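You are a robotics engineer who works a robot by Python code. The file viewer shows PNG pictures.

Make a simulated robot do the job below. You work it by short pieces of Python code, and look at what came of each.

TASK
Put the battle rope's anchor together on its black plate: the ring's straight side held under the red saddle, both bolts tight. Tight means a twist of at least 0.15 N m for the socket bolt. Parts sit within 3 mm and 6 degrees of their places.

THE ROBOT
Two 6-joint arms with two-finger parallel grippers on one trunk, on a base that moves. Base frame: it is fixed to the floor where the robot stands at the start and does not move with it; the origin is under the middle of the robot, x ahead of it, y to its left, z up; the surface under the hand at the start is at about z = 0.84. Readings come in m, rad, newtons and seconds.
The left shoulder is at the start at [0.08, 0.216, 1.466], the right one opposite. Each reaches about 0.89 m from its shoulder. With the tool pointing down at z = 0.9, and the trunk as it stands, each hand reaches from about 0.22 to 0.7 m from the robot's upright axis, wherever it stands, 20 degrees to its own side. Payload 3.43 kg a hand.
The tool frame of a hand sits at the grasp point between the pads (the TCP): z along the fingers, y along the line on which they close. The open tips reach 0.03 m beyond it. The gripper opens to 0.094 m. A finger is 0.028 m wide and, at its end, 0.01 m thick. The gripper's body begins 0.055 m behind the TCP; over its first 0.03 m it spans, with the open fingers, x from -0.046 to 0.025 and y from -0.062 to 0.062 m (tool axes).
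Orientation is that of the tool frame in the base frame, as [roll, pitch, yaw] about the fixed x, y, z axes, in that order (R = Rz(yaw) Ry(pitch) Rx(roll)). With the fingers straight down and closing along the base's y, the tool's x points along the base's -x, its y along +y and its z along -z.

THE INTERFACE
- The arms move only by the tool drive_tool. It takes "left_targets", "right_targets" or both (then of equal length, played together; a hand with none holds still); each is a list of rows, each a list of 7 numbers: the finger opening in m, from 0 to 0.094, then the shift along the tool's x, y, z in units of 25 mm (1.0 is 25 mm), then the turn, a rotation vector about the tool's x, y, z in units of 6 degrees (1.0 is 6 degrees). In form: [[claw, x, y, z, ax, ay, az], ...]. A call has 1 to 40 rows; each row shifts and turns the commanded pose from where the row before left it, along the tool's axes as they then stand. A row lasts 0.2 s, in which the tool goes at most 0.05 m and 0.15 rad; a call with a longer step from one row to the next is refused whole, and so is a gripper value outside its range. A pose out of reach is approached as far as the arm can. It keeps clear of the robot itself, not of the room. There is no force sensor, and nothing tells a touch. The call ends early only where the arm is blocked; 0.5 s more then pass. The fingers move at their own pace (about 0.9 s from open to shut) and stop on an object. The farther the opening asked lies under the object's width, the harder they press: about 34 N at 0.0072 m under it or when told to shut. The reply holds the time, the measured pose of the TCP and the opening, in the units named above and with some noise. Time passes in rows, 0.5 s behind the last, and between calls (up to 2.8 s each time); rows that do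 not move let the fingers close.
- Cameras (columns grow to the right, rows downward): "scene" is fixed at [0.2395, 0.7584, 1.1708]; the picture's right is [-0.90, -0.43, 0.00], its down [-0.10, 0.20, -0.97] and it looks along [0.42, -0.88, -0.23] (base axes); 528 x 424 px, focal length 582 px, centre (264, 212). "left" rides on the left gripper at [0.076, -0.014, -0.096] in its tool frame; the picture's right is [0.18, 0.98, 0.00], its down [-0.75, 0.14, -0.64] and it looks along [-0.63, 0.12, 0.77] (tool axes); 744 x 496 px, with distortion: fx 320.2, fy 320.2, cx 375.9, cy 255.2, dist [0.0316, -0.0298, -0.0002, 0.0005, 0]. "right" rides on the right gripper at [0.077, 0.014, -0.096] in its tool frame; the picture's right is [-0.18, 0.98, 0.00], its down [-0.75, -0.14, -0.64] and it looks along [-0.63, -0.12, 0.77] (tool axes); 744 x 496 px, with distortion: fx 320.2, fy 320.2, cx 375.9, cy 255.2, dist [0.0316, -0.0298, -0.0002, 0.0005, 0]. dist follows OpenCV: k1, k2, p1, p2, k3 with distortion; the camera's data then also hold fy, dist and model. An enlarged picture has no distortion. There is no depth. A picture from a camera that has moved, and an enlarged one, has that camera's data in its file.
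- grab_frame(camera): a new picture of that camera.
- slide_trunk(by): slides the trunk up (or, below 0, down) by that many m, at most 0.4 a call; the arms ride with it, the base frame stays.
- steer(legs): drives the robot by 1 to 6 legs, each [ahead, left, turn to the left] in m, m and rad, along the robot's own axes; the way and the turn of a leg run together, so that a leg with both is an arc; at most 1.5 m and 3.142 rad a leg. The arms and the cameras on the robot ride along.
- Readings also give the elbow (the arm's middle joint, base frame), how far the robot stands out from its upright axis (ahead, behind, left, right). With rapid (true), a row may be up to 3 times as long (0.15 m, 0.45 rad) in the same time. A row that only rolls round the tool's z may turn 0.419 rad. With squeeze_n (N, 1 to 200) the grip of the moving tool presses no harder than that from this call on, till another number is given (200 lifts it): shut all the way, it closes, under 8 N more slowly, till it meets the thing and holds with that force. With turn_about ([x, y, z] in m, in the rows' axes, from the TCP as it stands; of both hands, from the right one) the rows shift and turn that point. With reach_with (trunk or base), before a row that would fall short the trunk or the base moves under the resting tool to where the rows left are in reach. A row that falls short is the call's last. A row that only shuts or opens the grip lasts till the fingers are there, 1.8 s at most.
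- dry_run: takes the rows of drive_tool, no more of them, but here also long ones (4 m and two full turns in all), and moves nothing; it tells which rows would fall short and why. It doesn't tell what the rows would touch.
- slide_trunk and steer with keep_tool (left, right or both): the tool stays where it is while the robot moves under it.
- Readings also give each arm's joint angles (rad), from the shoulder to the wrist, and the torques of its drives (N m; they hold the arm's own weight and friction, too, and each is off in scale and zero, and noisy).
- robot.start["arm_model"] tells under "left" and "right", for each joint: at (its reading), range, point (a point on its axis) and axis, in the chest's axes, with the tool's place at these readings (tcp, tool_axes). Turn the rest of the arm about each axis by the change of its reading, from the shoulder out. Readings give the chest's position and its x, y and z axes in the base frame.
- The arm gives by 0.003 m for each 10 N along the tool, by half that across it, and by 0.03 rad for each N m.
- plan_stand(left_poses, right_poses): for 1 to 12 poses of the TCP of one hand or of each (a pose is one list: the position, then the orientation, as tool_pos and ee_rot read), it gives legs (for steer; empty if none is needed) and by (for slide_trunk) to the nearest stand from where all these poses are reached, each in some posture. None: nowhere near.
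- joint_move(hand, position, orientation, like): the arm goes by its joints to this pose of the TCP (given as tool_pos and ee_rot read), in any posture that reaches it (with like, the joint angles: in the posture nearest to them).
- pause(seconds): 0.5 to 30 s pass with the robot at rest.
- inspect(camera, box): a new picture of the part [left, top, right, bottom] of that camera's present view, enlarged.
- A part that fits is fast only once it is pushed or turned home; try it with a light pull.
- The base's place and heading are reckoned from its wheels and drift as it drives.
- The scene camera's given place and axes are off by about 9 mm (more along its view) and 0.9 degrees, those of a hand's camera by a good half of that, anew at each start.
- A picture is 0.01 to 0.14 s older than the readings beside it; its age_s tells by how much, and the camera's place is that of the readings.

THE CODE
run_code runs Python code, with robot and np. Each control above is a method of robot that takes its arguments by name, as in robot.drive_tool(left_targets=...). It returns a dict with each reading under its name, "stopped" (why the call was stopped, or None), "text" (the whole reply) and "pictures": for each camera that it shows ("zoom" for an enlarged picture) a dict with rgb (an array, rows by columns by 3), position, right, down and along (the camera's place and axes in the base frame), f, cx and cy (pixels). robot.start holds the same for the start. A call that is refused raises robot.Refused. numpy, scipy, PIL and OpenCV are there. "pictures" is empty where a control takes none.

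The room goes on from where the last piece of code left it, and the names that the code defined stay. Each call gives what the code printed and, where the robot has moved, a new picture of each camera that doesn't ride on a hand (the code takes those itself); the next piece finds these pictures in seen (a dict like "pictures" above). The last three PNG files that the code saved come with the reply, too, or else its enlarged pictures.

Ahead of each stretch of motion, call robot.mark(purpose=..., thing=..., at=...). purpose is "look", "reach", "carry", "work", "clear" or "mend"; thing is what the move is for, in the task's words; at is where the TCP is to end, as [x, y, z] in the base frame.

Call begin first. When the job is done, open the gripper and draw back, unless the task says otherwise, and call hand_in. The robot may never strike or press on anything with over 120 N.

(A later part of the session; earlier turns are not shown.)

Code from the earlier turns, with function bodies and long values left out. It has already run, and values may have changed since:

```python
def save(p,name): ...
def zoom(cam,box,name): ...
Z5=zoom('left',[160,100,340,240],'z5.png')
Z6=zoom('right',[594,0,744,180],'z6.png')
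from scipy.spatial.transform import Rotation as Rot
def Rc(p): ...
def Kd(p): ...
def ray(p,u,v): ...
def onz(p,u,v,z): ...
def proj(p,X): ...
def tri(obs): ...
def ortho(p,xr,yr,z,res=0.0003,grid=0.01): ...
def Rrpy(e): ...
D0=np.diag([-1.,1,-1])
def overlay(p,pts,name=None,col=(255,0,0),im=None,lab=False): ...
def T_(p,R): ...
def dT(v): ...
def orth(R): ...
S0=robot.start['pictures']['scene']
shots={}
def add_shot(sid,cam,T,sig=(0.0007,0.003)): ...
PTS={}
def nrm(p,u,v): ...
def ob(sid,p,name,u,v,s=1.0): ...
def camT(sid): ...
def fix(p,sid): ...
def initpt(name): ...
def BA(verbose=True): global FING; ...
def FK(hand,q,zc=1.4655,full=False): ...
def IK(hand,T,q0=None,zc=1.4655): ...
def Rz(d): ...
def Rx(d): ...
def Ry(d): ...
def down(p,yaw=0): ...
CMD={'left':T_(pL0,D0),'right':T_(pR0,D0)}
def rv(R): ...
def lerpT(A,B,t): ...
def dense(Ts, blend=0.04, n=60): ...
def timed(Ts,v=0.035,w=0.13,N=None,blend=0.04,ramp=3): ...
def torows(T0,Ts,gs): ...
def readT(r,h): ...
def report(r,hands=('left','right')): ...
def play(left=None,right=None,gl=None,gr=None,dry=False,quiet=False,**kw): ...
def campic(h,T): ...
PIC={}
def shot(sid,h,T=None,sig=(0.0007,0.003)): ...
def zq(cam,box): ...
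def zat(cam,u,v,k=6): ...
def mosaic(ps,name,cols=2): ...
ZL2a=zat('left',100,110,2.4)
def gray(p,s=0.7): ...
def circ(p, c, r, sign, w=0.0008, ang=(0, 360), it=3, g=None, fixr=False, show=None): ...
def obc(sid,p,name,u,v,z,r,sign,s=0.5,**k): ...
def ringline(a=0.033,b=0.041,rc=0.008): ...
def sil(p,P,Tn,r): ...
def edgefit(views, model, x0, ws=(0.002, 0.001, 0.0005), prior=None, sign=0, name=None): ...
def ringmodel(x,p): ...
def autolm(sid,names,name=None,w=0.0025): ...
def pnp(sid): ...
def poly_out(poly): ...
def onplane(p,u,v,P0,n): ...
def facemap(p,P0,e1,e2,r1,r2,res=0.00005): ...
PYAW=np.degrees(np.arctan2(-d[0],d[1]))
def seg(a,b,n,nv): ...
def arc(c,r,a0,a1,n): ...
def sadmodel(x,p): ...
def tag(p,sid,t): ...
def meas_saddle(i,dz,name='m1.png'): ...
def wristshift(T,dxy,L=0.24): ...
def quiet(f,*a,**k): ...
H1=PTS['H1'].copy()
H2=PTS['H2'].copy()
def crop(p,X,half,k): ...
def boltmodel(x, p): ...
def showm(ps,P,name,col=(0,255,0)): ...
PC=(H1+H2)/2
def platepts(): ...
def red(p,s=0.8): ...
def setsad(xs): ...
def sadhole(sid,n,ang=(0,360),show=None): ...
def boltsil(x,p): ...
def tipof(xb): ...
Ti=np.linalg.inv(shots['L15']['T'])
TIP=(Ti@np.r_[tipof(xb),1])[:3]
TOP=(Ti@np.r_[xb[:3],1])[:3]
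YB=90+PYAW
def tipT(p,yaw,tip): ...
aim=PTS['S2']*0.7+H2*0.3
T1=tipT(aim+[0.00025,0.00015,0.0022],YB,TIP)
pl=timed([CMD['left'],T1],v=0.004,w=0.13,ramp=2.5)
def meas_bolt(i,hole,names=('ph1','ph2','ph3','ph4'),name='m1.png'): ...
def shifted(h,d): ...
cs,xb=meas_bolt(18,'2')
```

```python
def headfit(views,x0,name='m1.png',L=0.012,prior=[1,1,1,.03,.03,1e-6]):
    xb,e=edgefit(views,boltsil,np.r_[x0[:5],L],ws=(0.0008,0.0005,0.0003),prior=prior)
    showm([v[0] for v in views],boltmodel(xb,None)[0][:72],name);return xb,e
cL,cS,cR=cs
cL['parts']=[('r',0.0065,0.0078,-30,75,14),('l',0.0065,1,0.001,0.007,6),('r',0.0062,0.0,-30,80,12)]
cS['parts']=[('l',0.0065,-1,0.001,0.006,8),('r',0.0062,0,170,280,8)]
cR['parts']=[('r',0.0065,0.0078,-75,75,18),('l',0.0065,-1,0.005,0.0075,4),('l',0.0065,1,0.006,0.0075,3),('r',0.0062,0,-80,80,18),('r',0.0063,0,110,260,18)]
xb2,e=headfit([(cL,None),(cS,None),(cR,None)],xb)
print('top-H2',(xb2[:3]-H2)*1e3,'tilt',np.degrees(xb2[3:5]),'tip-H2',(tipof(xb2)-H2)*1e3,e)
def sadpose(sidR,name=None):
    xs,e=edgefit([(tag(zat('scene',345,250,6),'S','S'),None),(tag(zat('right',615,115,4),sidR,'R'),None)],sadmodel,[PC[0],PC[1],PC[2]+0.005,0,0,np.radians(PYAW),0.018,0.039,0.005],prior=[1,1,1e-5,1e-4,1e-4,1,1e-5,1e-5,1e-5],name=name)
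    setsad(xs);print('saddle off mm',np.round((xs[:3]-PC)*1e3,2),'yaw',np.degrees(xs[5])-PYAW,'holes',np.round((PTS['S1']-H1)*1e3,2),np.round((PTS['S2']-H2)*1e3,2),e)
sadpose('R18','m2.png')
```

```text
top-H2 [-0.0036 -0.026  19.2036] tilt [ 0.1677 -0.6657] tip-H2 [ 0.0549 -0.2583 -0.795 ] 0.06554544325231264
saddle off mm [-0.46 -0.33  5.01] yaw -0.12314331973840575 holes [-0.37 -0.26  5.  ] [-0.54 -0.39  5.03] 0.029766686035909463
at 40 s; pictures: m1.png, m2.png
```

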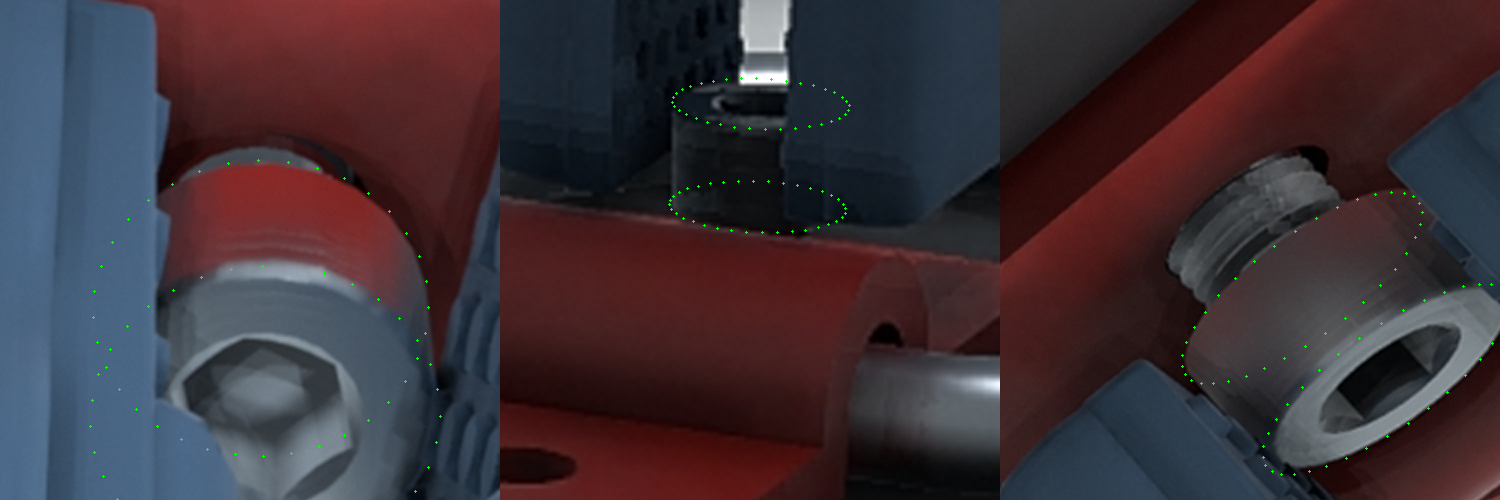

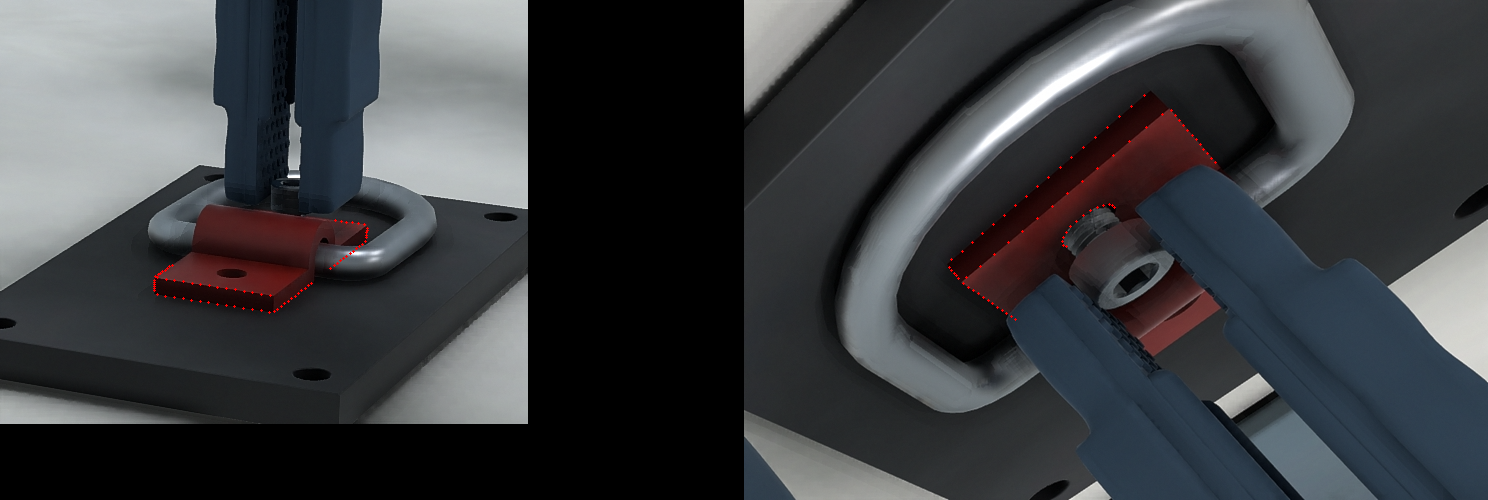

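```python
p=CMD['left'][:3,3].copy()
robot.mark(purpose='clear',thing='first bolt',at=list(map(float,p+[0,0,0.035])))
r=play(left=[CMD['left']],gl=0.026)
BB_=PTS['boltB'].copy()
robot.mark(purpose='reach',thing='second bolt',at=[float(BB_[0]),float(BB_[1]),0.9006])
pl=timed([CMD['left'],down(p+[0,0,0.036],YB),down([BB_[0],BB_[1],0.934],YB),down([BB_[0],BB_[1],0.915],YB)],v=0.035,blend=0.018,ramp=4)
play(left=pl,dry=True)
r=play(left=pl)
shot('L19','left');shot('R19','right');ZL19=zat('left',385,180,4);ZS19=zat('scene',215,265,6);ZR19=zat('right',622,118,6);ZS19b=zat('scene',345,250,6)
mosaic([ZL19,ZS19,ZR19,ZS19b],'m1.png')
```

```text
t 41.2 stopped None chest [0.0003, -0.0008, 1.3443]
  left pos [ 0.5244 -0.2058  0.8978] err mm [ 0.1 -0.3 -0.5] rot err deg [ 0.17  0.02 -0.22] grip 0.0258 
     q [-0.759, 0.84, 0.0, 0.763, -0.003, -1.604, 2.267] tq [-0.12, 22.88, 0.09, 7.76, -0.08, 0.0, 0.01]
14 rows: every row is in reach
t 44.3 stopped None chest [0.0001, -0.0009, 1.3443]
  left pos [0.6795 0.0473 0.9155] err mm [2.5 0.5 0.5] rot err deg [ 0.17  0.02 -0.22] grip 0.0258 
     q [-0.276, 0.885, 0.0, 0.731, -0.003, -1.616, 1.784] tq [0.46, 21.99, 0.07, 7.73, -0.14, 0.03, 0.13]
at 44 s; pictures: scene, m1.png
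```

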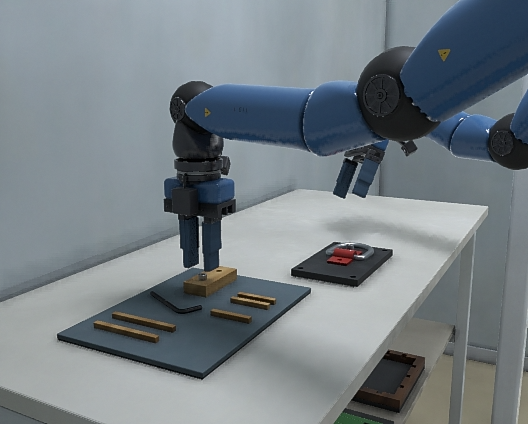

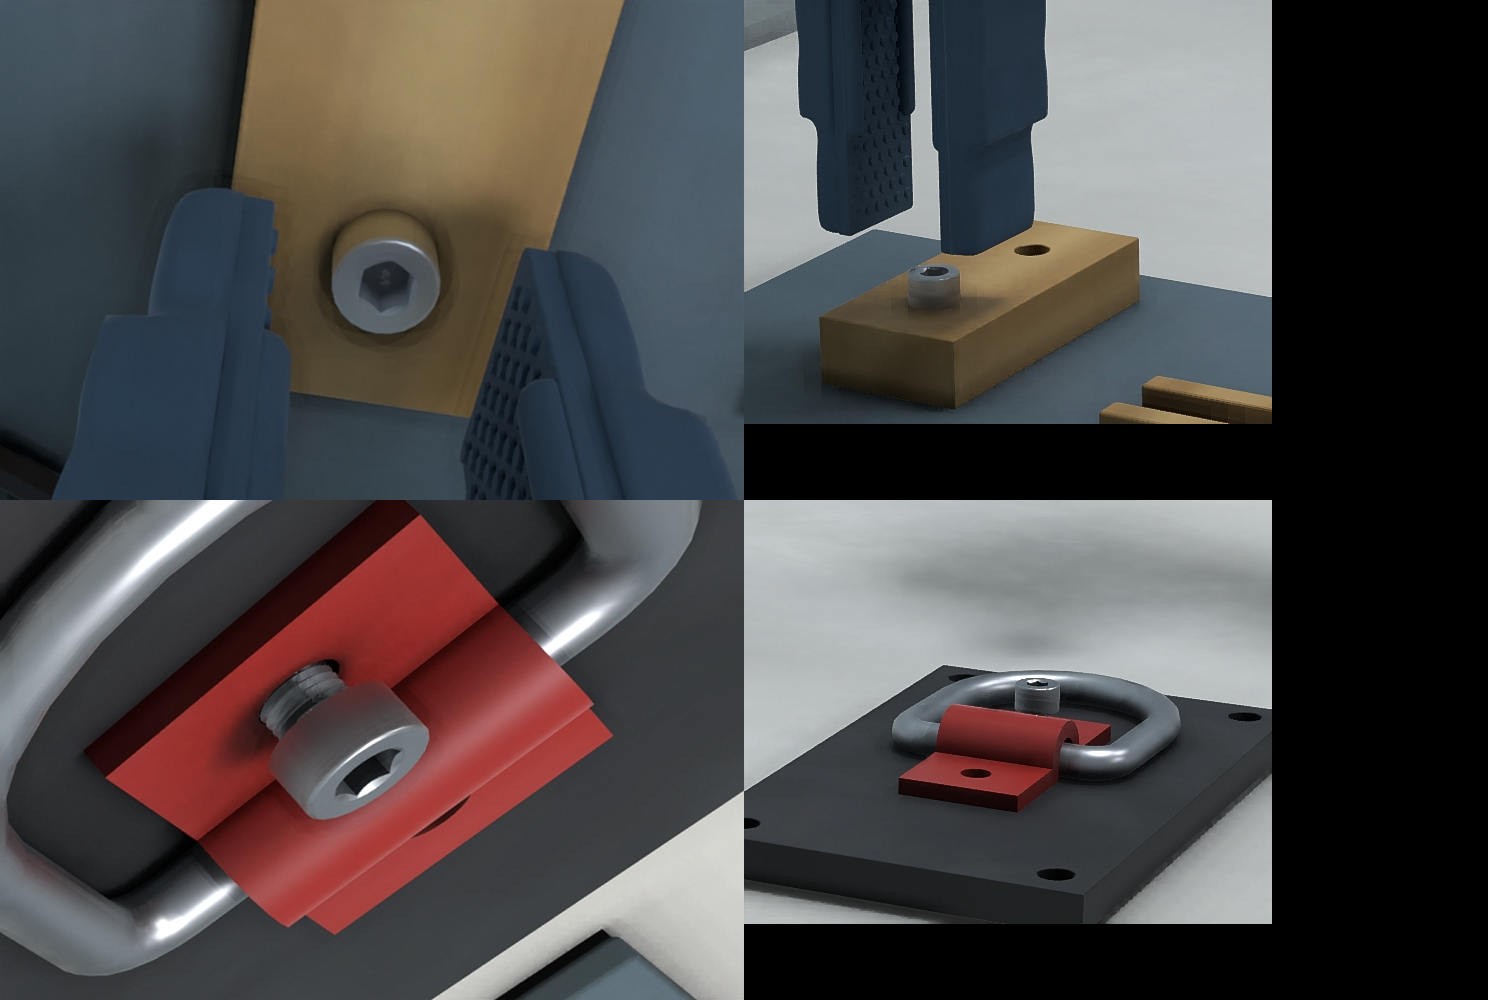

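```python
quiet(autolm,'R19',['ph1','ph2','ph4'],w=0.003);pnp('R19');sadpose('R19')
q=fix(ZL19,'L19');c,rr,e=circ(q,onz(q,386,286,0.8753),0.0065,0);print(c,rr,e,(c-BB_)*1e3)
print('bolt top in tool',np.linalg.inv(shots['L19']['T'])@np.r_[c,1])
def boltR(sid,hole,h0,name='m1.png'):
    top=PTS['H'+hole]+[0,0,h0];cR=crop(fix(zat('right',*proj(fix(PIC[sid],sid),top)[0],6),sid),top-[0,0,0.004],125,2);cS=crop(fix(zat('scene',345,250,6),'S'),top-[0,0,0.004],62.5,4)
    cS['parts']=[('l',0.0065,-1,0.001,0.006,8),('l',0.0065,1,0.001,0.006,8),('r',0.0063,0,0,350,24)]
    cR['parts']=[('r',0.0065,0.0078,-75,75,18),('l',0.0065,-1,0.001,0.0075,8),('l',0.0065,1,0.001,0.0075,8),('r',0.0063,0,0,350,30)]
    xb,e=headfit([(cS,None),(cR,None)],np.r_[top,0,0],name);print('top-H',np.round((xb[:3]-PTS['H'+hole])*1e3,2),'tilt',np.degrees(xb[3:5]),e);return xb
xb1=boltR('R19','2',0.0192)
```

```text
R19 tool minus commanded, mm [ 0.77 -0.17  0.24] deg [-0.06 -0.01  0.27] res [ 0.3 -0.8 -0.4  0.5  0.1  0.2]
saddle off mm [-0.41 -0.35  5.  ] yaw -0.06890456895388741 holes [-0.35 -0.28  4.99] [-0.47 -0.42  5.02] 0.01782004000329172
[0.6756 0.0457 0.8753] 0.006447530503935384 2.6653984938066616e-05 [-1.3658 -1.0815  0.0137]
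bolt top in tool [0.0012 0.0013 0.0397 1.    ]
top-H [-0.11 -0.16 19.05] tilt [-0.1381  0.9883] 0.06342674404535022
at 44 s; pictures: m1.png
```

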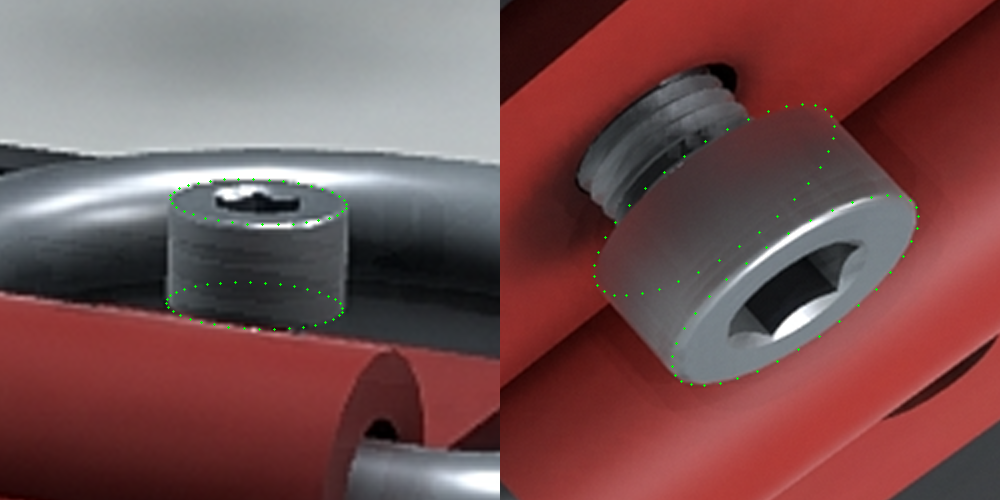

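```python
tg=np.array([BB_[0]-0.0012,BB_[1]-0.0006,0.9003])
pl=timed([CMD['left'],down(tg,YB)],v=0.007,ramp=2);n=len(pl)
r=play(left=pl+[pl[-1]],gl=list(np.linspace(0.026,0.021,n))+[0.0])
if 0.011<r['left_grip_width']<0.014:
    robot.mark(purpose='carry',thing='second bolt',at=[float(H1[0]),float(H1[1]),0.898])
    up=[down(tg+[0,0,dz],YB) for dz in(0.003,0.008,0.014)]
    h=H1+[-0.0008,0.0,0]
    pl=up+timed([up[-1],down(tg+[0,0,0.036],YB),down([h[0],h[1],0.93],YB),down([h[0],h[1],0.909],YB)],v=0.03,blend=0.015,ramp=4)
    r=play(left=pl+[pl[-1]])
    TIP=np.array([0,0,0.0453]);TOP=np.array([0,0,0.0253])
    cs,xb=meas_bolt(20,'1');save(PIC['L20'],'m2.png')
```

```text
t 45.9 stopped None chest [0.0002, -0.0007, 1.3443]
  left pos [0.678  0.0463 0.899 ] err mm [ 2.2  0.1 -1.3] rot err deg [ 0.18  0.14 -0.22] grip 0.0113 
     q [-0.278, 0.89, 0.0, 0.668, -0.003, -1.56, 1.785] tq [-0.23, 23.31, -0.17, 6.68, 0.07, 0.0, 0.01]
t 49.7 stopped None chest [-0.0001, -0.0007, 1.3443]
  left pos [ 0.5269 -0.1561  0.9109] err mm [-1.   0.5  1.9] rot err deg [-0.06 -0.02 -0.22] grip 0.0113 
     q [-0.695, 0.7, 0.0, 1.063, 0.0, -1.761, 2.203] tq [-0.27, 21.46, -0.29, 7.52, -0.08, 0.15, -0.01]
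L20 tool minus commanded, mm [-1.29  1.57  0.76] deg [0.1  0.02 0.12] res [0.2 0.3]
tip - thread [-2.1   1.66  9.91] tip - saddle hole [-1.75  1.94  4.92]
at 50 s; pictures: scene, m1.png, m2.png
```

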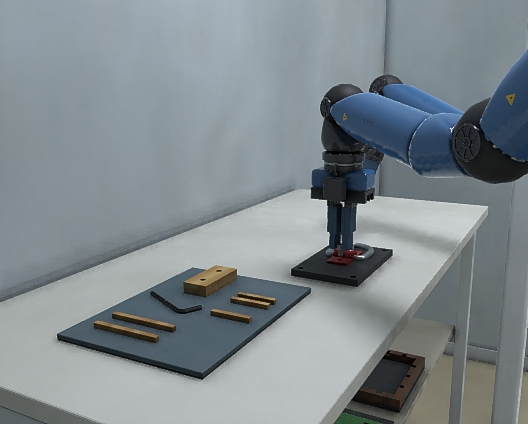

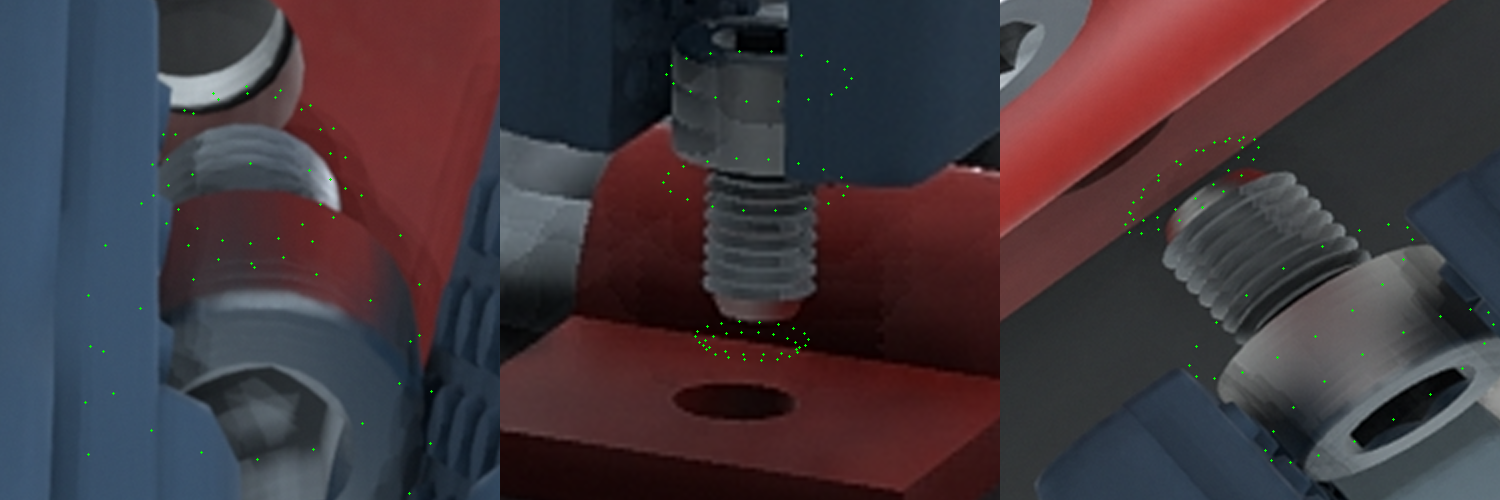

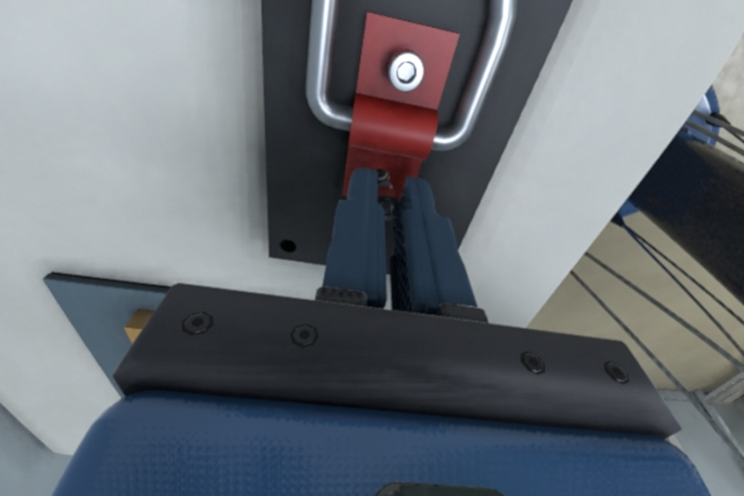

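```python
def sadL(sid,name=None):
    # left camera (looking along +y) located on the saddle's outline
    S=shots[sid];z=zat('left',*proj(fix(PIC[sid],sid),PC+[0,-0.005,0.005])[0],2.5)
    a,b=.018,.039;E=[seg([-a+.001,-b,0],[a-.001,-b,0],20,[0,-1,0])]+[seg([s*a,-b+.001,0],[s*a,-.014,0],14,[s,0,0]) for s in(-1,1)]+[seg([s*a,.018,0],[s*a,.026,0],5,[s,0,0]) for s in(-1,1)]+[arc([0,.025,0],.0044,-60,10,8)]
    P=np.vstack([e[0] for e in E]);N=np.vstack([e[1] for e in E]);c=(PTS['S1']+PTS['S2'])/2;d=PTS['S1']-PTS['S2'];R=Rz(np.degrees(np.arctan2(-d[0],d[1])))
    P=P@R.T+c;N=N@R.T;q=fix(z,sid);T=S['T'].copy();Ti=np.linalg.inv(T)
    def model(x,p):
        G=T@np.linalg.inv(S['T0']@dT(x));return P@G[:3,:3].T+G[:3,3],N@G[:3,:3].T
    x,e=edgefit([(q,None)],model,np.zeros(6),ws=(0.0025,0.001,0.0005),prior=[.002,.002,.002,.003,.003,.004],name=name)
    S['T']=S['T0']@dT(x);print(sid,'tool minus commanded, mm',np.round((S['T'][:3,3]-S['T0'][:3,3])*1e3,2),'deg',np.round(np.degrees(rv(S['T'][:3,:3]@S['T0'][:3,:3].T)),2),e)
sadL('L20','m2.png')
cL,cS,cR=cs;cL=crop(fix(zat('left',385,195,6),'L20'),xb[:3]-[0,0,0.008],125,2)
cL['parts']=[('r',0.0065,0.0078,-30,75,14),('l',0.0065,1,0.001,0.007,6),('r',0.004,('t',-0.0017),-55,70,14)]
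cS['parts']=[('l',0.0065,-1,0.001,0.007,8),('r',0.0065,0.008,-70,10,8),('l',0.0039,1,0.009,0.018,14),('l',0.0039,-1,0.009,0.018,14),('r',0.0029,('t',0),-70,70,8)]
cR['parts']=[('l',0.0039,1,0.012,0.018,10),('l',0.0039,-1,0.011,0.018,12),('r',0.0065,0.0078,-85,-40,8),('r',0.0029,('t',0),-70,70,10),('r',0.0062,0,-80,80,18),('r',0.0063,0,110,260,18)]
xb2,e=edgefit([(cL,None),(cS,None),(cR,None)],boltsil,np.r_[xb[:3]+[-0.0005,0,0.0026],0,0,0.012],ws=(0.001,0.0006,0.0004),prior=[1,1,1,.05,.05,0.0002])
showm([cL,cS,cR],boltsil(xb2,dict(cS,parts=[('r',.0065,0,0,350,30),('r',.0065,.008,0,350,30),('r',.0029,('t',0),0,350,16),('r',.004,('t',-.0017),0,350,20)]))[0],'m1.png')
Ti=np.linalg.inv(shots['L20']['T']);TIP=(Ti@np.r_[tipof(xb2),1])[:3];TOP=(Ti@np.r_[xb2[:3],1])[:3]
print(xb2,e,'tilt',np.degrees(xb2[3:5]),'TIP',TIP*1e3,'TOP',TOP*1e3,'tip-H1',(tipof(xb2)-H1)*1e3)
```

```text
L20 tool minus commanded, mm [-1.68  1.64 -9.87] deg [-0.48  0.06 -0.14] 0.02648450916877367
[ 0.5262 -0.1553  0.887   0.0116 -0.0074  0.0119] 0.07011746468496266 tilt [ 0.6628 -0.4231] TIP [ 0.1931 -0.2107 32.0044] TOP [ 0.2281  0.0371 12.1192] tip-H1 [-2.3101  1.1673 12.5709]
at 50 s; pictures: m2.png, m1.png
```

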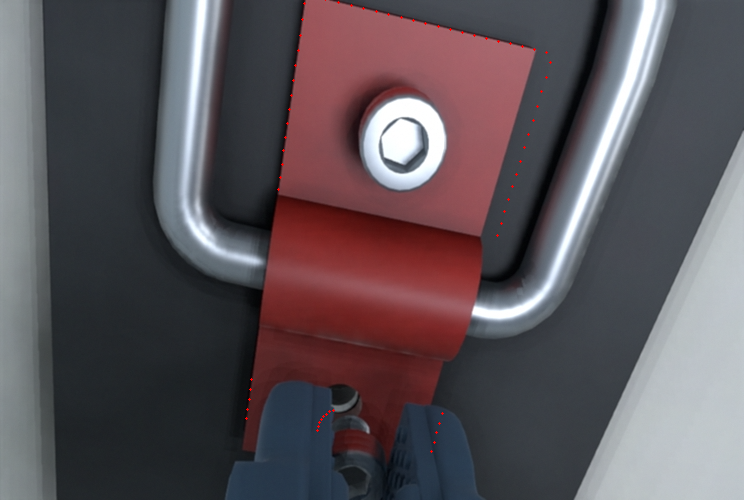

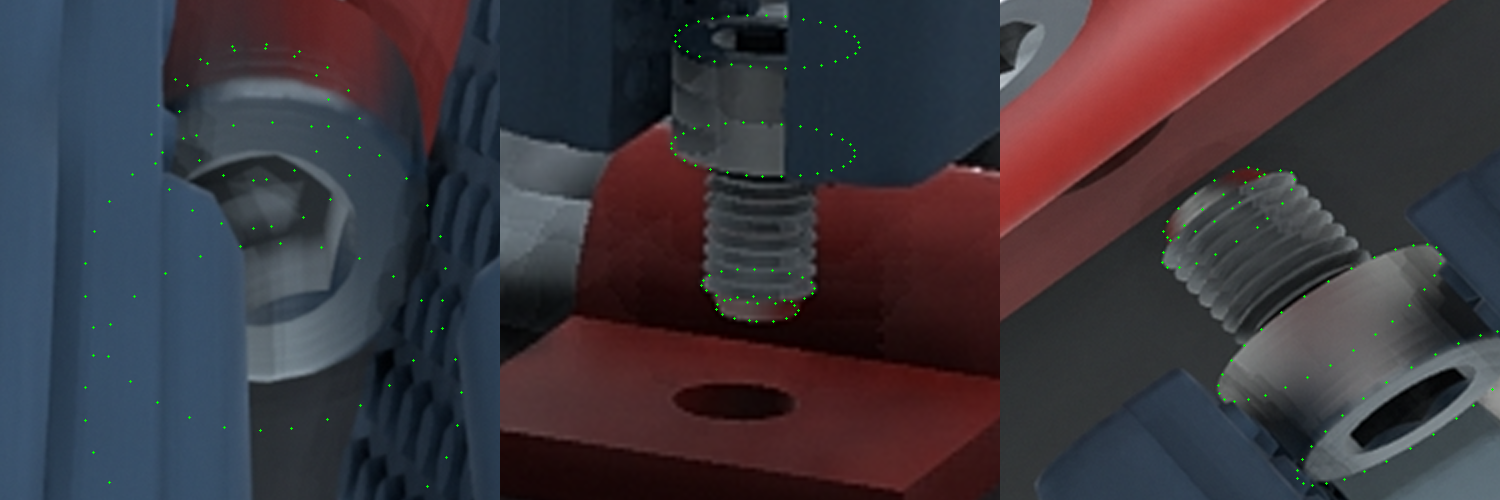

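```python
def redpic(q):
    a=q['rgb'].astype(float);r=np.clip((a[...,0]-0.5*(a[...,1]+a[...,2]))*3+20,0,255).astype(np.uint8);q=dict(q);q['rgb']=np.dstack([r]*3);return q
def sadL(sid,name=None):
    S=shots[sid];S['T']=S['T0'].copy();z=zat('left',*proj(fix(PIC[sid],sid),PC+[0,-0.005,0.005])[0],2.5)
    a,b=.018,.039;E=[seg([-a+.001,-b,0],[a-.001,-b,0],20,[0,-1,0])]+[seg([s*a,-b+.001,0],[s*a,-.014,0],14,[s,0,0]) for s in(-1,1)]+[seg([s*a,.016,0],[s*a,.024,0],6,[s,0,0]) for s in(-1,1)]
    P=np.vstack([e[0] for e in E]);N=np.vstack([e[1] for e in E]);c=(PTS['S1']+PTS['S2'])/2;d=PTS['S1']-PTS['S2'];R=Rz(np.degrees(np.arctan2(-d[0],d[1])))
    P=P@R.T+c;N=N@R.T;q=redpic(fix(z,sid));T=S['T'].copy()
    def model(x,p):
        G=T@np.linalg.inv(S['T0']@dT(x));return P@G[:3,:3].T+G[:3,3],N@G[:3,:3].T
    x,e=edgefit([(q,None)],model,np.zeros(6),ws=(0.004,0.001,0.0005),prior=[.002,.002,.001,.002,.002,.004],name=name,sign=-1)
    S['T']=S['T0']@dT(x);print(sid,'tool minus commanded, mm',np.round((S['T'][:3,3]-S['T0'][:3,3])*1e3,2),'deg',np.round(np.degrees(rv(S['T'][:3,:3]@S['T0'][:3,:3].T)),2),e)
sadL('L20','m2.png')
partsL=cL['parts'];cL=crop(fix(zat('left',385,195,6),'L20'),xb[:3]-[0,0,0.008],125,2);cL['parts']=partsL
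xb2,e=edgefit([(cL,None),(cS,None),(cR,None)],boltsil,np.r_[xb2[:3],0,0,0.012],ws=(0.001,0.0006,0.0004),prior=[1,1,1,.05,.05,0.0002])
def showbolt(cs,xb,name='m1.png'): showm(cs,boltsil(xb,dict(cs[0],parts=[('r',.0065,0,0,350,30),('r',.0065,.008,0,350,30),('r',.0029,('t',0),0,350,16),('r',.004,('t',-.0017),0,350,20)]))[0],name)
showbolt([cL,cS,cR],xb2)
Ti=np.linalg.inv(shots['L20']['T']);TIP=(Ti@np.r_[tipof(xb2),1])[:3];TOP=(Ti@np.r_[xb2[:3],1])[:3]
print(xb2,e,'tilt',np.degrees(xb2[3:5]),'TIP',TIP*1e3,'TOP',TOP*1e3,'tip-H1',(tipof(xb2)-H1)*1e3)
```

```text
L20 tool minus commanded, mm [-2.    0.86  1.3 ] deg [ 0.    0.   -0.09] 0.00734616046847238
[ 0.5262 -0.1555  0.8871  0.0097 -0.0154  0.0119] 0.08416014705069341 tilt [ 0.5532 -0.8841] TIP [-0.0403 -0.453  43.1405] TOP [-0.3359 -0.2409 23.2437] tip-H1 [-2.35    0.8759 12.6079]
at 50 s; pictures: m2.png, m1.png
```

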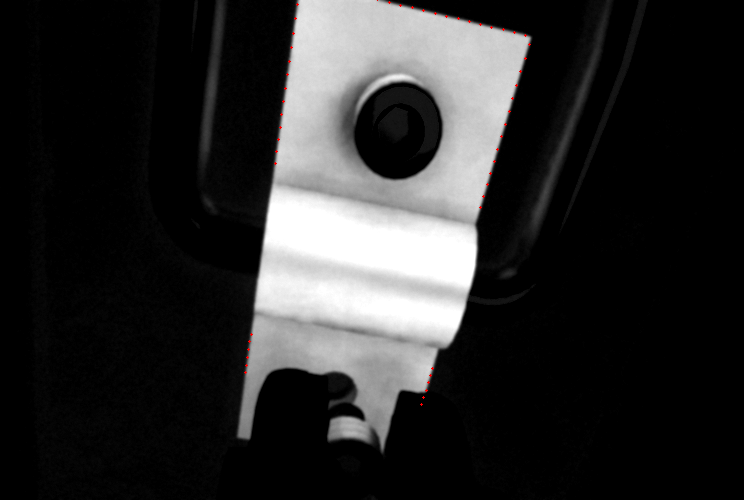

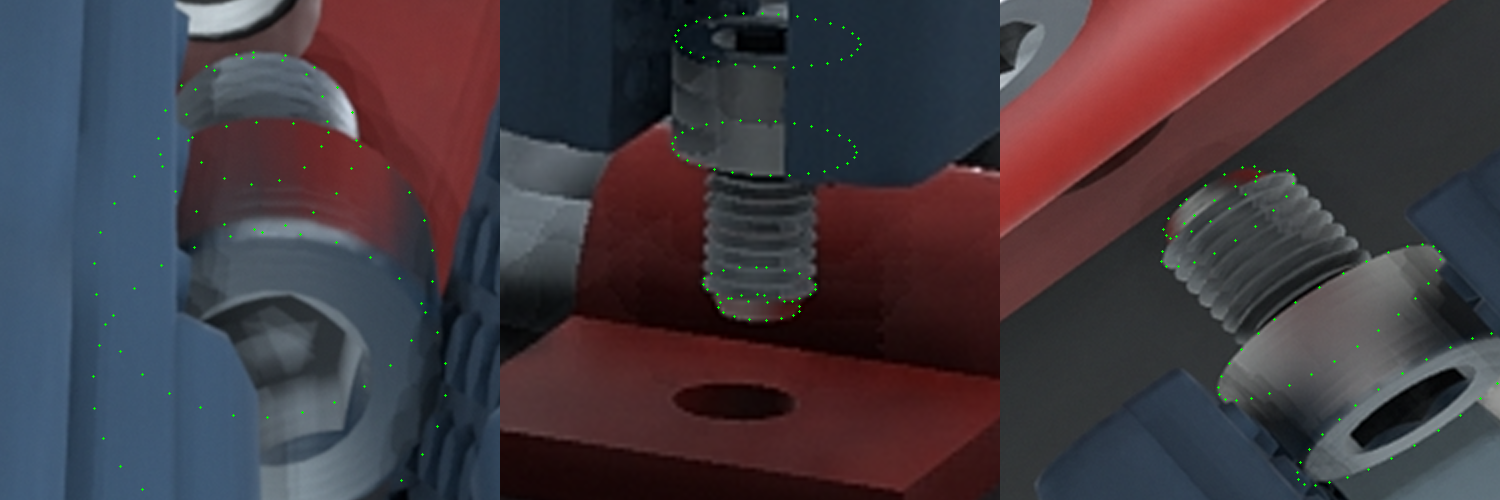

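```python
r=play(left=[shifted('left',[-0.1,0,-0.8]),shifted('left',[-0.2,0,-2.4]),shifted('left',[-0.2,0,-4.2]),shifted('left',[-0.2,0,-5.6]),shifted('left',[-0.2,0,-6.5]),shifted('left',[-0.2,0,-6.5])])
def meas_b2(i):
    shot(f'L{i}','left');shot(f'R{i}','right');sadL(f'L{i}');quiet(autolm,f'R{i}',['ph1','ph2','ph4'],w=0.003);quiet(pnp,f'R{i}')
    T=shots[f'L{i}']['T'];tip=(T@np.r_[TIP,1])[:3];top=(T@np.r_[TOP,1])[:3];mid=(tip+top)/2
    print('tip - thread',np.round((tip-H1)*1e3,2),'tip - saddle hole',np.round((tip-PTS['S1'])*1e3,2))
    cs=[]
    for cam,sid,half,k in(('left',f'L{i}',125,2),('scene','S',62.5,4),('right',f'R{i}',125,2)):
        base=fix(S0 if cam=='scene' else PIC[sid],sid);cs.append(crop(fix(zat(cam,*proj(base,mid)[0],6),sid),mid-[0,0,0.002],half,k))
    ax=tip-top;xb=np.r_[top,ax[:2]/-ax[2],0.012];showbolt(cs,xb);return cs,xb
cs,xb=meas_b2(21)
```

```text
t 51.0 stopped None chest [0.0001, -0.0008, 1.3443]
  left pos [ 0.5291 -0.157   0.9021] err mm [ 1.4 -0.4 -0.4] rot err deg [-0.06 -0.02 -0.22] grip 0.0113 
     q [-0.693, 0.707, 0.0, 1.026, 0.0, -1.731, 2.201] tq [0.52, 21.64, -0.01, 7.85, -0.11, 0.08, 0.05]
L21 tool minus commanded, mm [ 0.55 -0.25 -0.05] deg [-0.   -0.   -0.16] 0.010806303328475543
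tip - thread [ 0.   -0.24  4.76] tip - saddle hole [ 0.36  0.04 -0.23]
at 51 s; pictures: scene, m1.png
```

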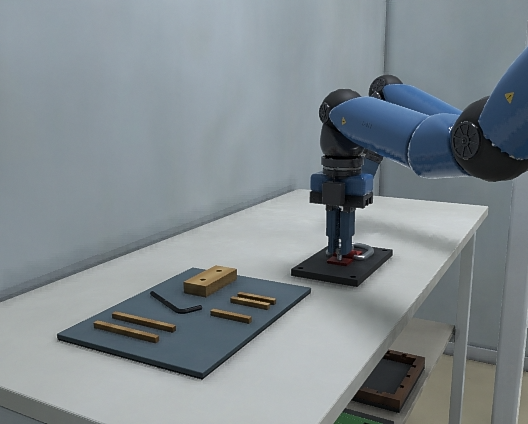

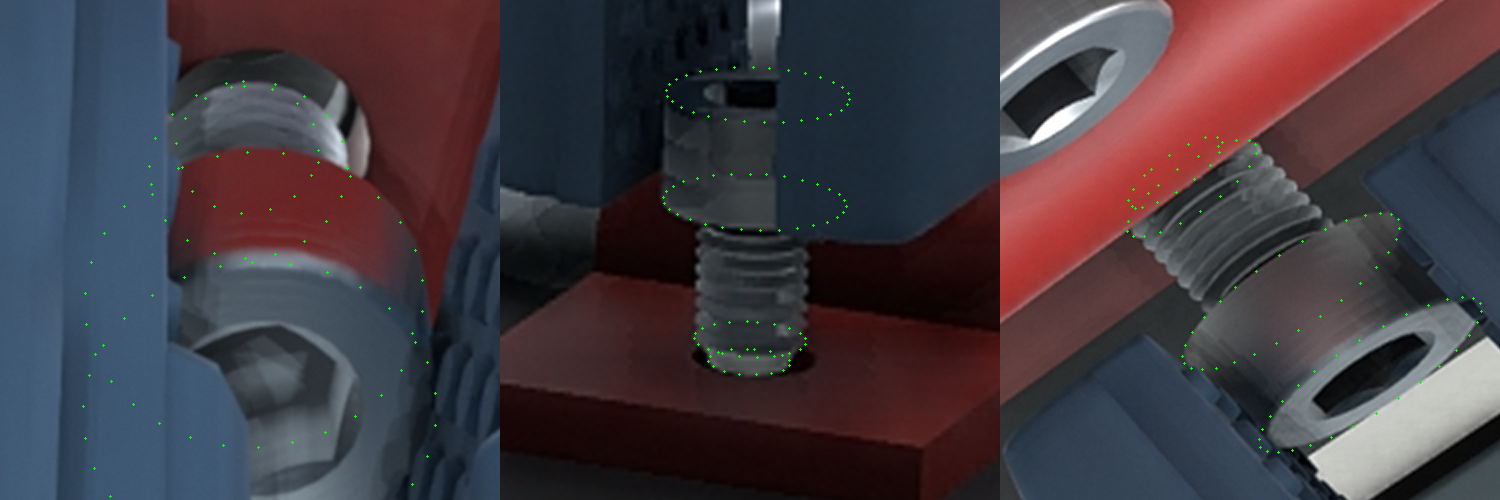

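```python
r=play(left=[shifted('left',[-0.1,0.1,-dz]) for dz in(0.8,2.2,3.6,4.8,5.8,6.3)])
cs,xb=meas_b2(22)
```

```text
t 52.3 stopped None chest [0.0001, -0.0003, 1.3443]
  left pos [ 0.5297 -0.1561  0.8971] err mm [2.1 0.4 0.9] rot err deg [-0.05  0.09 -0.22] grip 0.0113 
     q [-0.693, 0.709, 0.0, 1.007, -0.002, -1.714, 2.201] tq [-1.61, 19.58, 0.3, 6.13, 0.31, 0.31, 0.1]
L22 tool minus commanded, mm [ 0.69 -0.41  1.04] deg [-0.01  0.   -0.02] 0.011113962668254908
tip - thread [ 0.04 -0.3  -0.46] tip - saddle hole [ 0.39 -0.02 -5.45]
at 52 s; pictures: scene, m1.png
```

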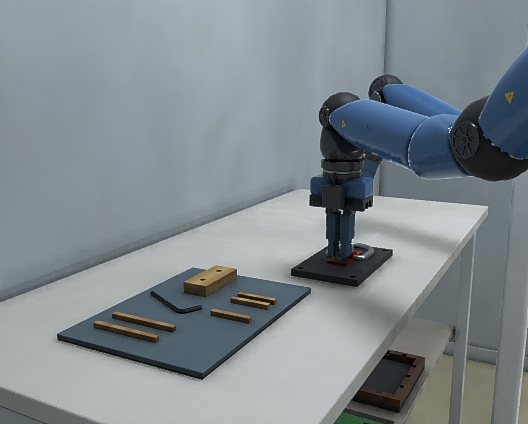

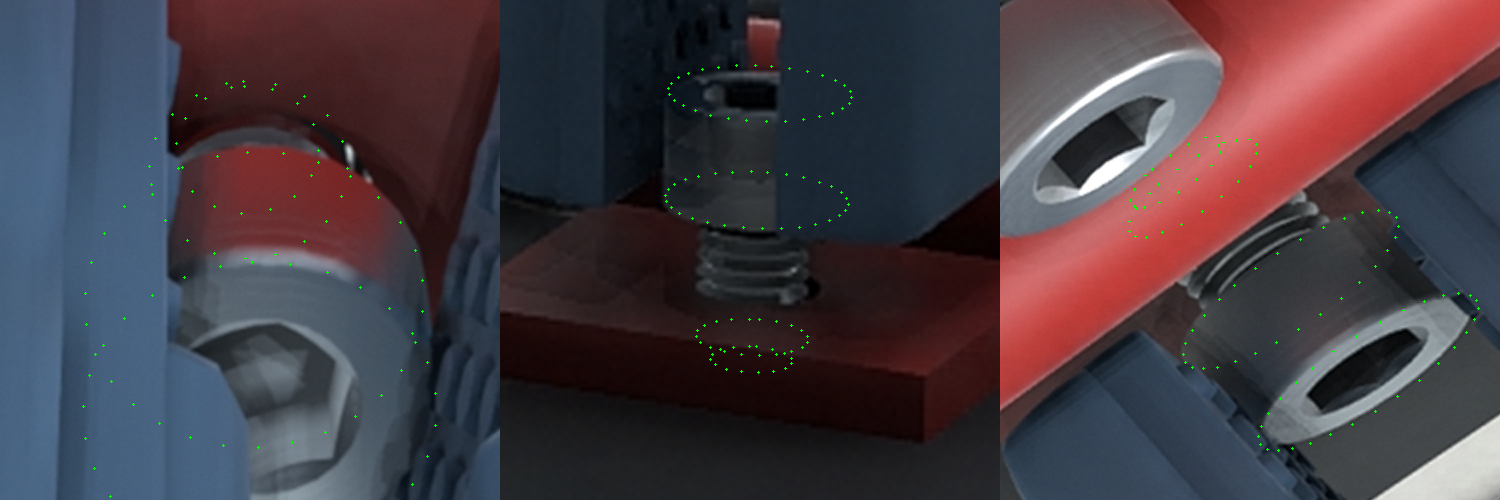

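```python
def keyframe(x): return T_(x[:3],Rot.from_rotvec(x[3:6]).as_matrix())
# key frame: origin where the arms' axes meet, x along the long arm, y along the short arm, z normal (flats at z=+-3 mm)
HEXA=np.radians(np.arange(6)*60.);HR=0.003464
def keyedges(K,p,Ll,Ls,lr=None,sr=None,ends=(1,1)):
    P=[];N=[];R=K[:3,:3];o=K[:3,3];c=R.T@(p['position']-o)
    for axi,oth,L,rg,en in((0,1,Ll,lr,ends[0]),(1,0,Ls,sr,ends[1])):
        a=np.eye(3)[axi];V=np.outer(HR*np.cos(HEXA),np.eye(3)[oth])+np.outer(HR*np.sin(HEXA),[0,0,1])
        for r0,r1 in ([(0.012,L-0.002)] if rg is None else rg):
            for d in np.arange(r0,r1,0.0015):
                n=np.cross(d*a-c,a);n/=np.linalg.norm(n)
                for s in(1,-1): P.append(d*a+V[np.argmax(s*V@n)]);N.append(s*n)
        if en:
            v=L*a-c;sg=np.sign(v@a)
            for i in range(6):
                m=(V[i]+V[(i+1)%6])/2
                if -(m@v)*sg>0.2*0.003*np.linalg.norm(v):
                    for t in(.2,.4,.6,.8): P.append(L*a+V[i]*t+V[(i+1)%6]*(1-t));N.append(a)
    return np.array(P)@R.T+o,np.array(N)@R.T
def keymodel0(x,p):
    K=T_(x[:3],Rz(np.degrees(x[3]))@np.diag([1.,-1,-1]));return keyedges(K,p,x[4],x[5],**p.get('kw',{}))
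ZSk=zat('scene',177,302,6)
def kv(p,sid,**kw): q=fix(p,sid);q['kw']=kw;return (q,None)
x0=[0.6515,0.1415,0.8526,np.radians(-29.6),0.093,0.030]
def keyfit(views,model,x0,prior,ws=(0.002,0.001,0.0005),name='m1.png'):
    # the sample count must not change while fitting: freeze it on the start values
    return edgefit(views,model,x0,ws=ws,prior=prior,name=name)
LR=[(0.012,0.088)];SR=[(0.012,0.027)]
xk,e=edgefit([kv(ZL2a,'L2',lr=LR,sr=SR),kv(ZSk,'S',lr=LR,sr=SR),kv(Z5,'L0',lr=LR,sr=SR),kv(Z6,'R0',lr=LR,sr=SR)],keymodel0,x0,ws=(0.003,0.0015,0.0007,0.0004),prior=[1,1,0.0003,1,1,1],name='m1.png',sign=1)
print(xk,np.degrees(xk[3]),e)
```

```text
[ 0.6548  0.1405  0.8523 -0.5201  0.0903  0.031 ] -29.800760153910648 0.11571073309287155
at 52 s; pictures: m1.png
```

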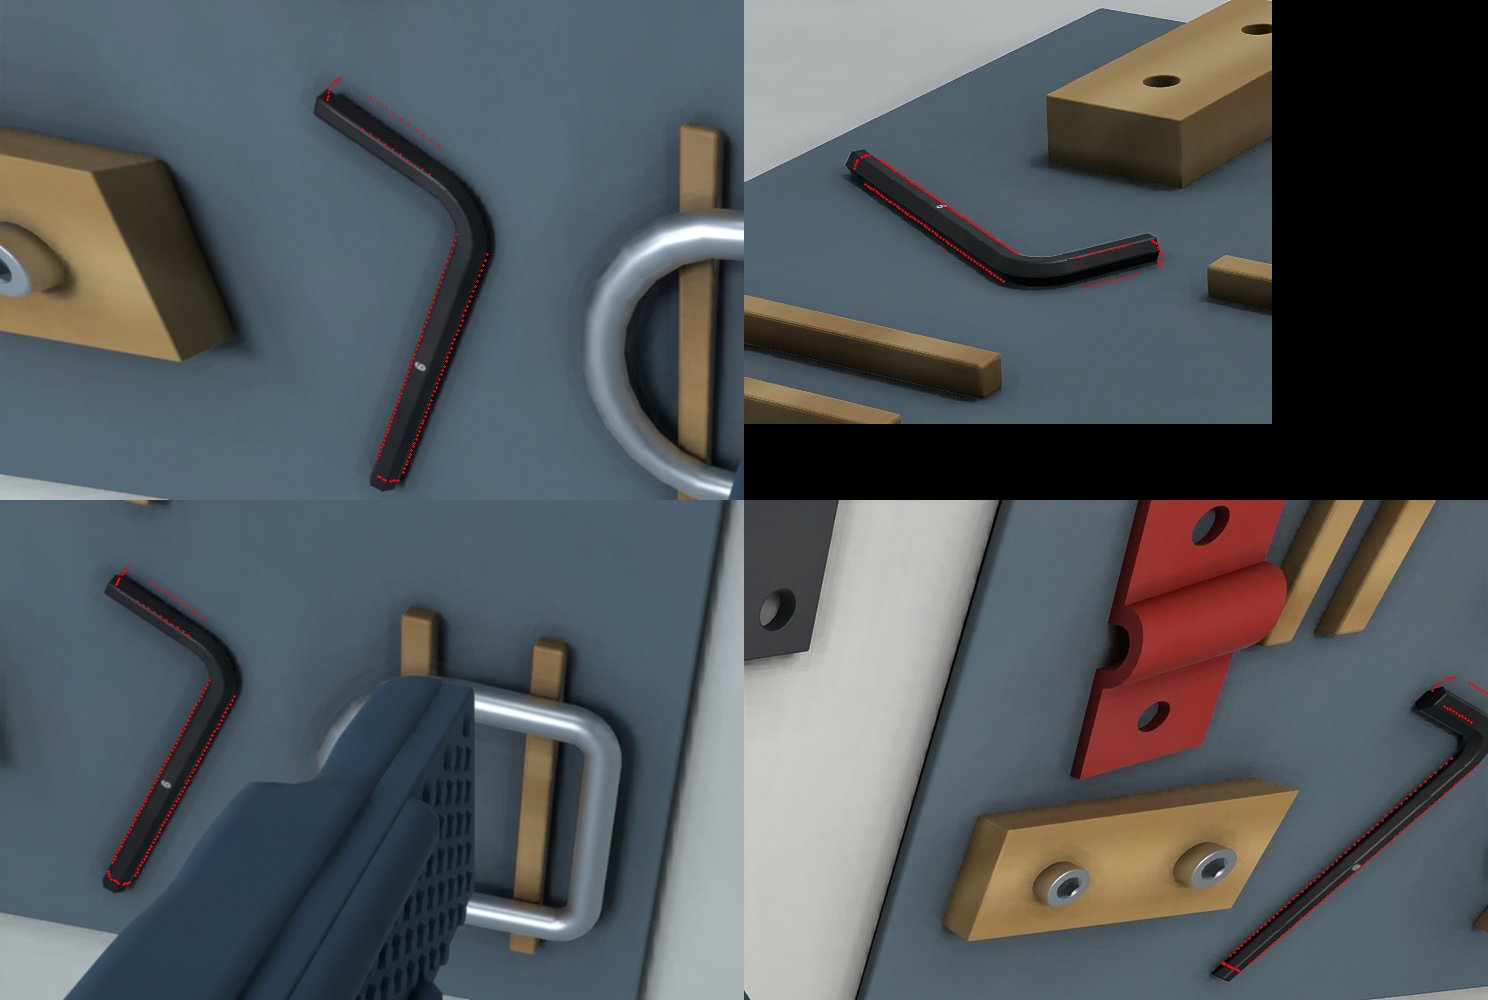

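```python
x0=[0.6578,0.1382,0.8526,np.radians(-29.8),0.091,0.032]
xk,e=edgefit([kv(ZL2a,'L2',lr=LR,sr=SR),kv(ZSk,'S',lr=LR,sr=SR),kv(Z5,'L0',lr=LR,sr=SR),kv(Z6,'R0',lr=LR,sr=SR)],keymodel0,x0,ws=(0.0015,0.0007,0.0004),prior=[1,1,0.0003,1,1,1],name='m1.png',sign=1)
print(xk,np.degrees(xk[3]),e)
K0=T_(xk[:3],Rz(np.degrees(xk[3]))@np.diag([1.,-1,-1]));KYAW=np.degrees(xk[3])
# key frame in the left and right tools
KinL=T_([0.046,0,0.0277],np.array([[-1,0,0],[0,-1,0],[0,0,1.]]))
KinR=T_([0,0,0.012],np.array([[0,0,1.],[-1,0,0],[0,-1,0]]).T)
print(np.linalg.det(KinR[:3,:3]))
TLk=K0@np.linalg.inv(KinL);print(TLk,IK('left',TLk,zc=1.3443))
def Khand(c,a):
    u=np.array([0,np.cos(np.radians(a)),-np.sin(np.radians(a))]);s=np.array([1.,0,0]);return T_(c,np.array([u,s,np.cross(u,s)]).T)
for c,a in (((0.53,-0.07,1.06),55),((0.55,-0.07,1.04),50),((0.55,-0.06,1.04),55)):
    K=Khand(c,a);TL=K@np.linalg.inv(KinL);TR=K@np.linalg.inv(KinR);TLo=TL@T_([0,0,-0.06],np.eye(3))
    print(c,a,'L',TL[:3,3],*IK('left',TL,q0=[-.2,.5,0,1.4,0.8,-1.5,1.5],zc=1.4643),'\n   R',TR[:3,3],*IK('right',TR,zc=1.4643),'\n   obs',*IK('left',TLo,q0=[-.2,.5,0,1.4,0.8,-1.5,1.5],zc=1.4643),proj(campic('left',TLo),[H1+[0,0,.02],H2+[0,0,.02]]).ravel(),campic('left',TLo)['position'])
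```

```text
[ 0.6574  0.1389  0.8522 -0.5197  0.092   0.0324] -29.775211165737794 0.09979285244364161
1.0
[[-0.868   0.4966  0.      0.6973]
 [ 0.4966  0.868   0.      0.1161]
 [ 0.      0.     -1.      0.8799]
 [ 0.      0.      0.      1.    ]] (array([-0.1599,  0.9452,  0.    ,  0.4968,  0.0001, -1.4422, -0.3598]), 0.0)
(0.53, -0.07, 1.06) 55 L [ 0.53   -0.0209  1.0382] [-0.1512  0.2845  0.      1.4922  0.944  -1.5675  1.8258] 0.0 
   R [ 0.53   -0.0769  1.0698] [-0.047   0.3198  0.      1.7032  0.6534 -1.9113  0.3076] 0.0 
   obs [-0.0432  0.2851  0.      1.6001  0.9739 -1.7152  1.8546] 0.0 [372.2731 138.1097 379.6365 101.8593] [0.5481 0.0674 1.1886]
(0.55, -0.07, 1.04) 50 L [ 0.55   -0.0192  1.0226] [-0.1639  0.3458  0.      1.3979  0.8571 -1.5585  1.8084] 0.0 
   R [ 0.55   -0.0777  1.0492] [-0.0131  0.348   0.      1.5584  0.7246 -1.8178  0.2303] 0.0 
   obs [-0.0676  0.3437  0.      1.5226  0.8816 -1.7092  1.8415] 0.0 [396.0983 114.2789 403.9475  73.7592] [0.5681 0.0556 1.1801]
(0.55, -0.06, 1.04) 55 L [ 0.55   -0.0109  1.0182] [-0.124   0.3359  0.      1.3546  0.9499 -1.5389  1.7402] 0.0 
   R [ 0.55   -0.0669  1.0498] [-0.0662  0.3583  0.      1.5799  0.6342 -1.8328  0.269 ] 0.0 
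   obs [-0.0201  0.3314  0.      1.4691  0.9693 -1.6858  1.7715] 0.0 [394.1115 122.564  400.9802  85.4376] [0.5681 0.0774 1.1686]
at 52 s; pictures: m1.png
```

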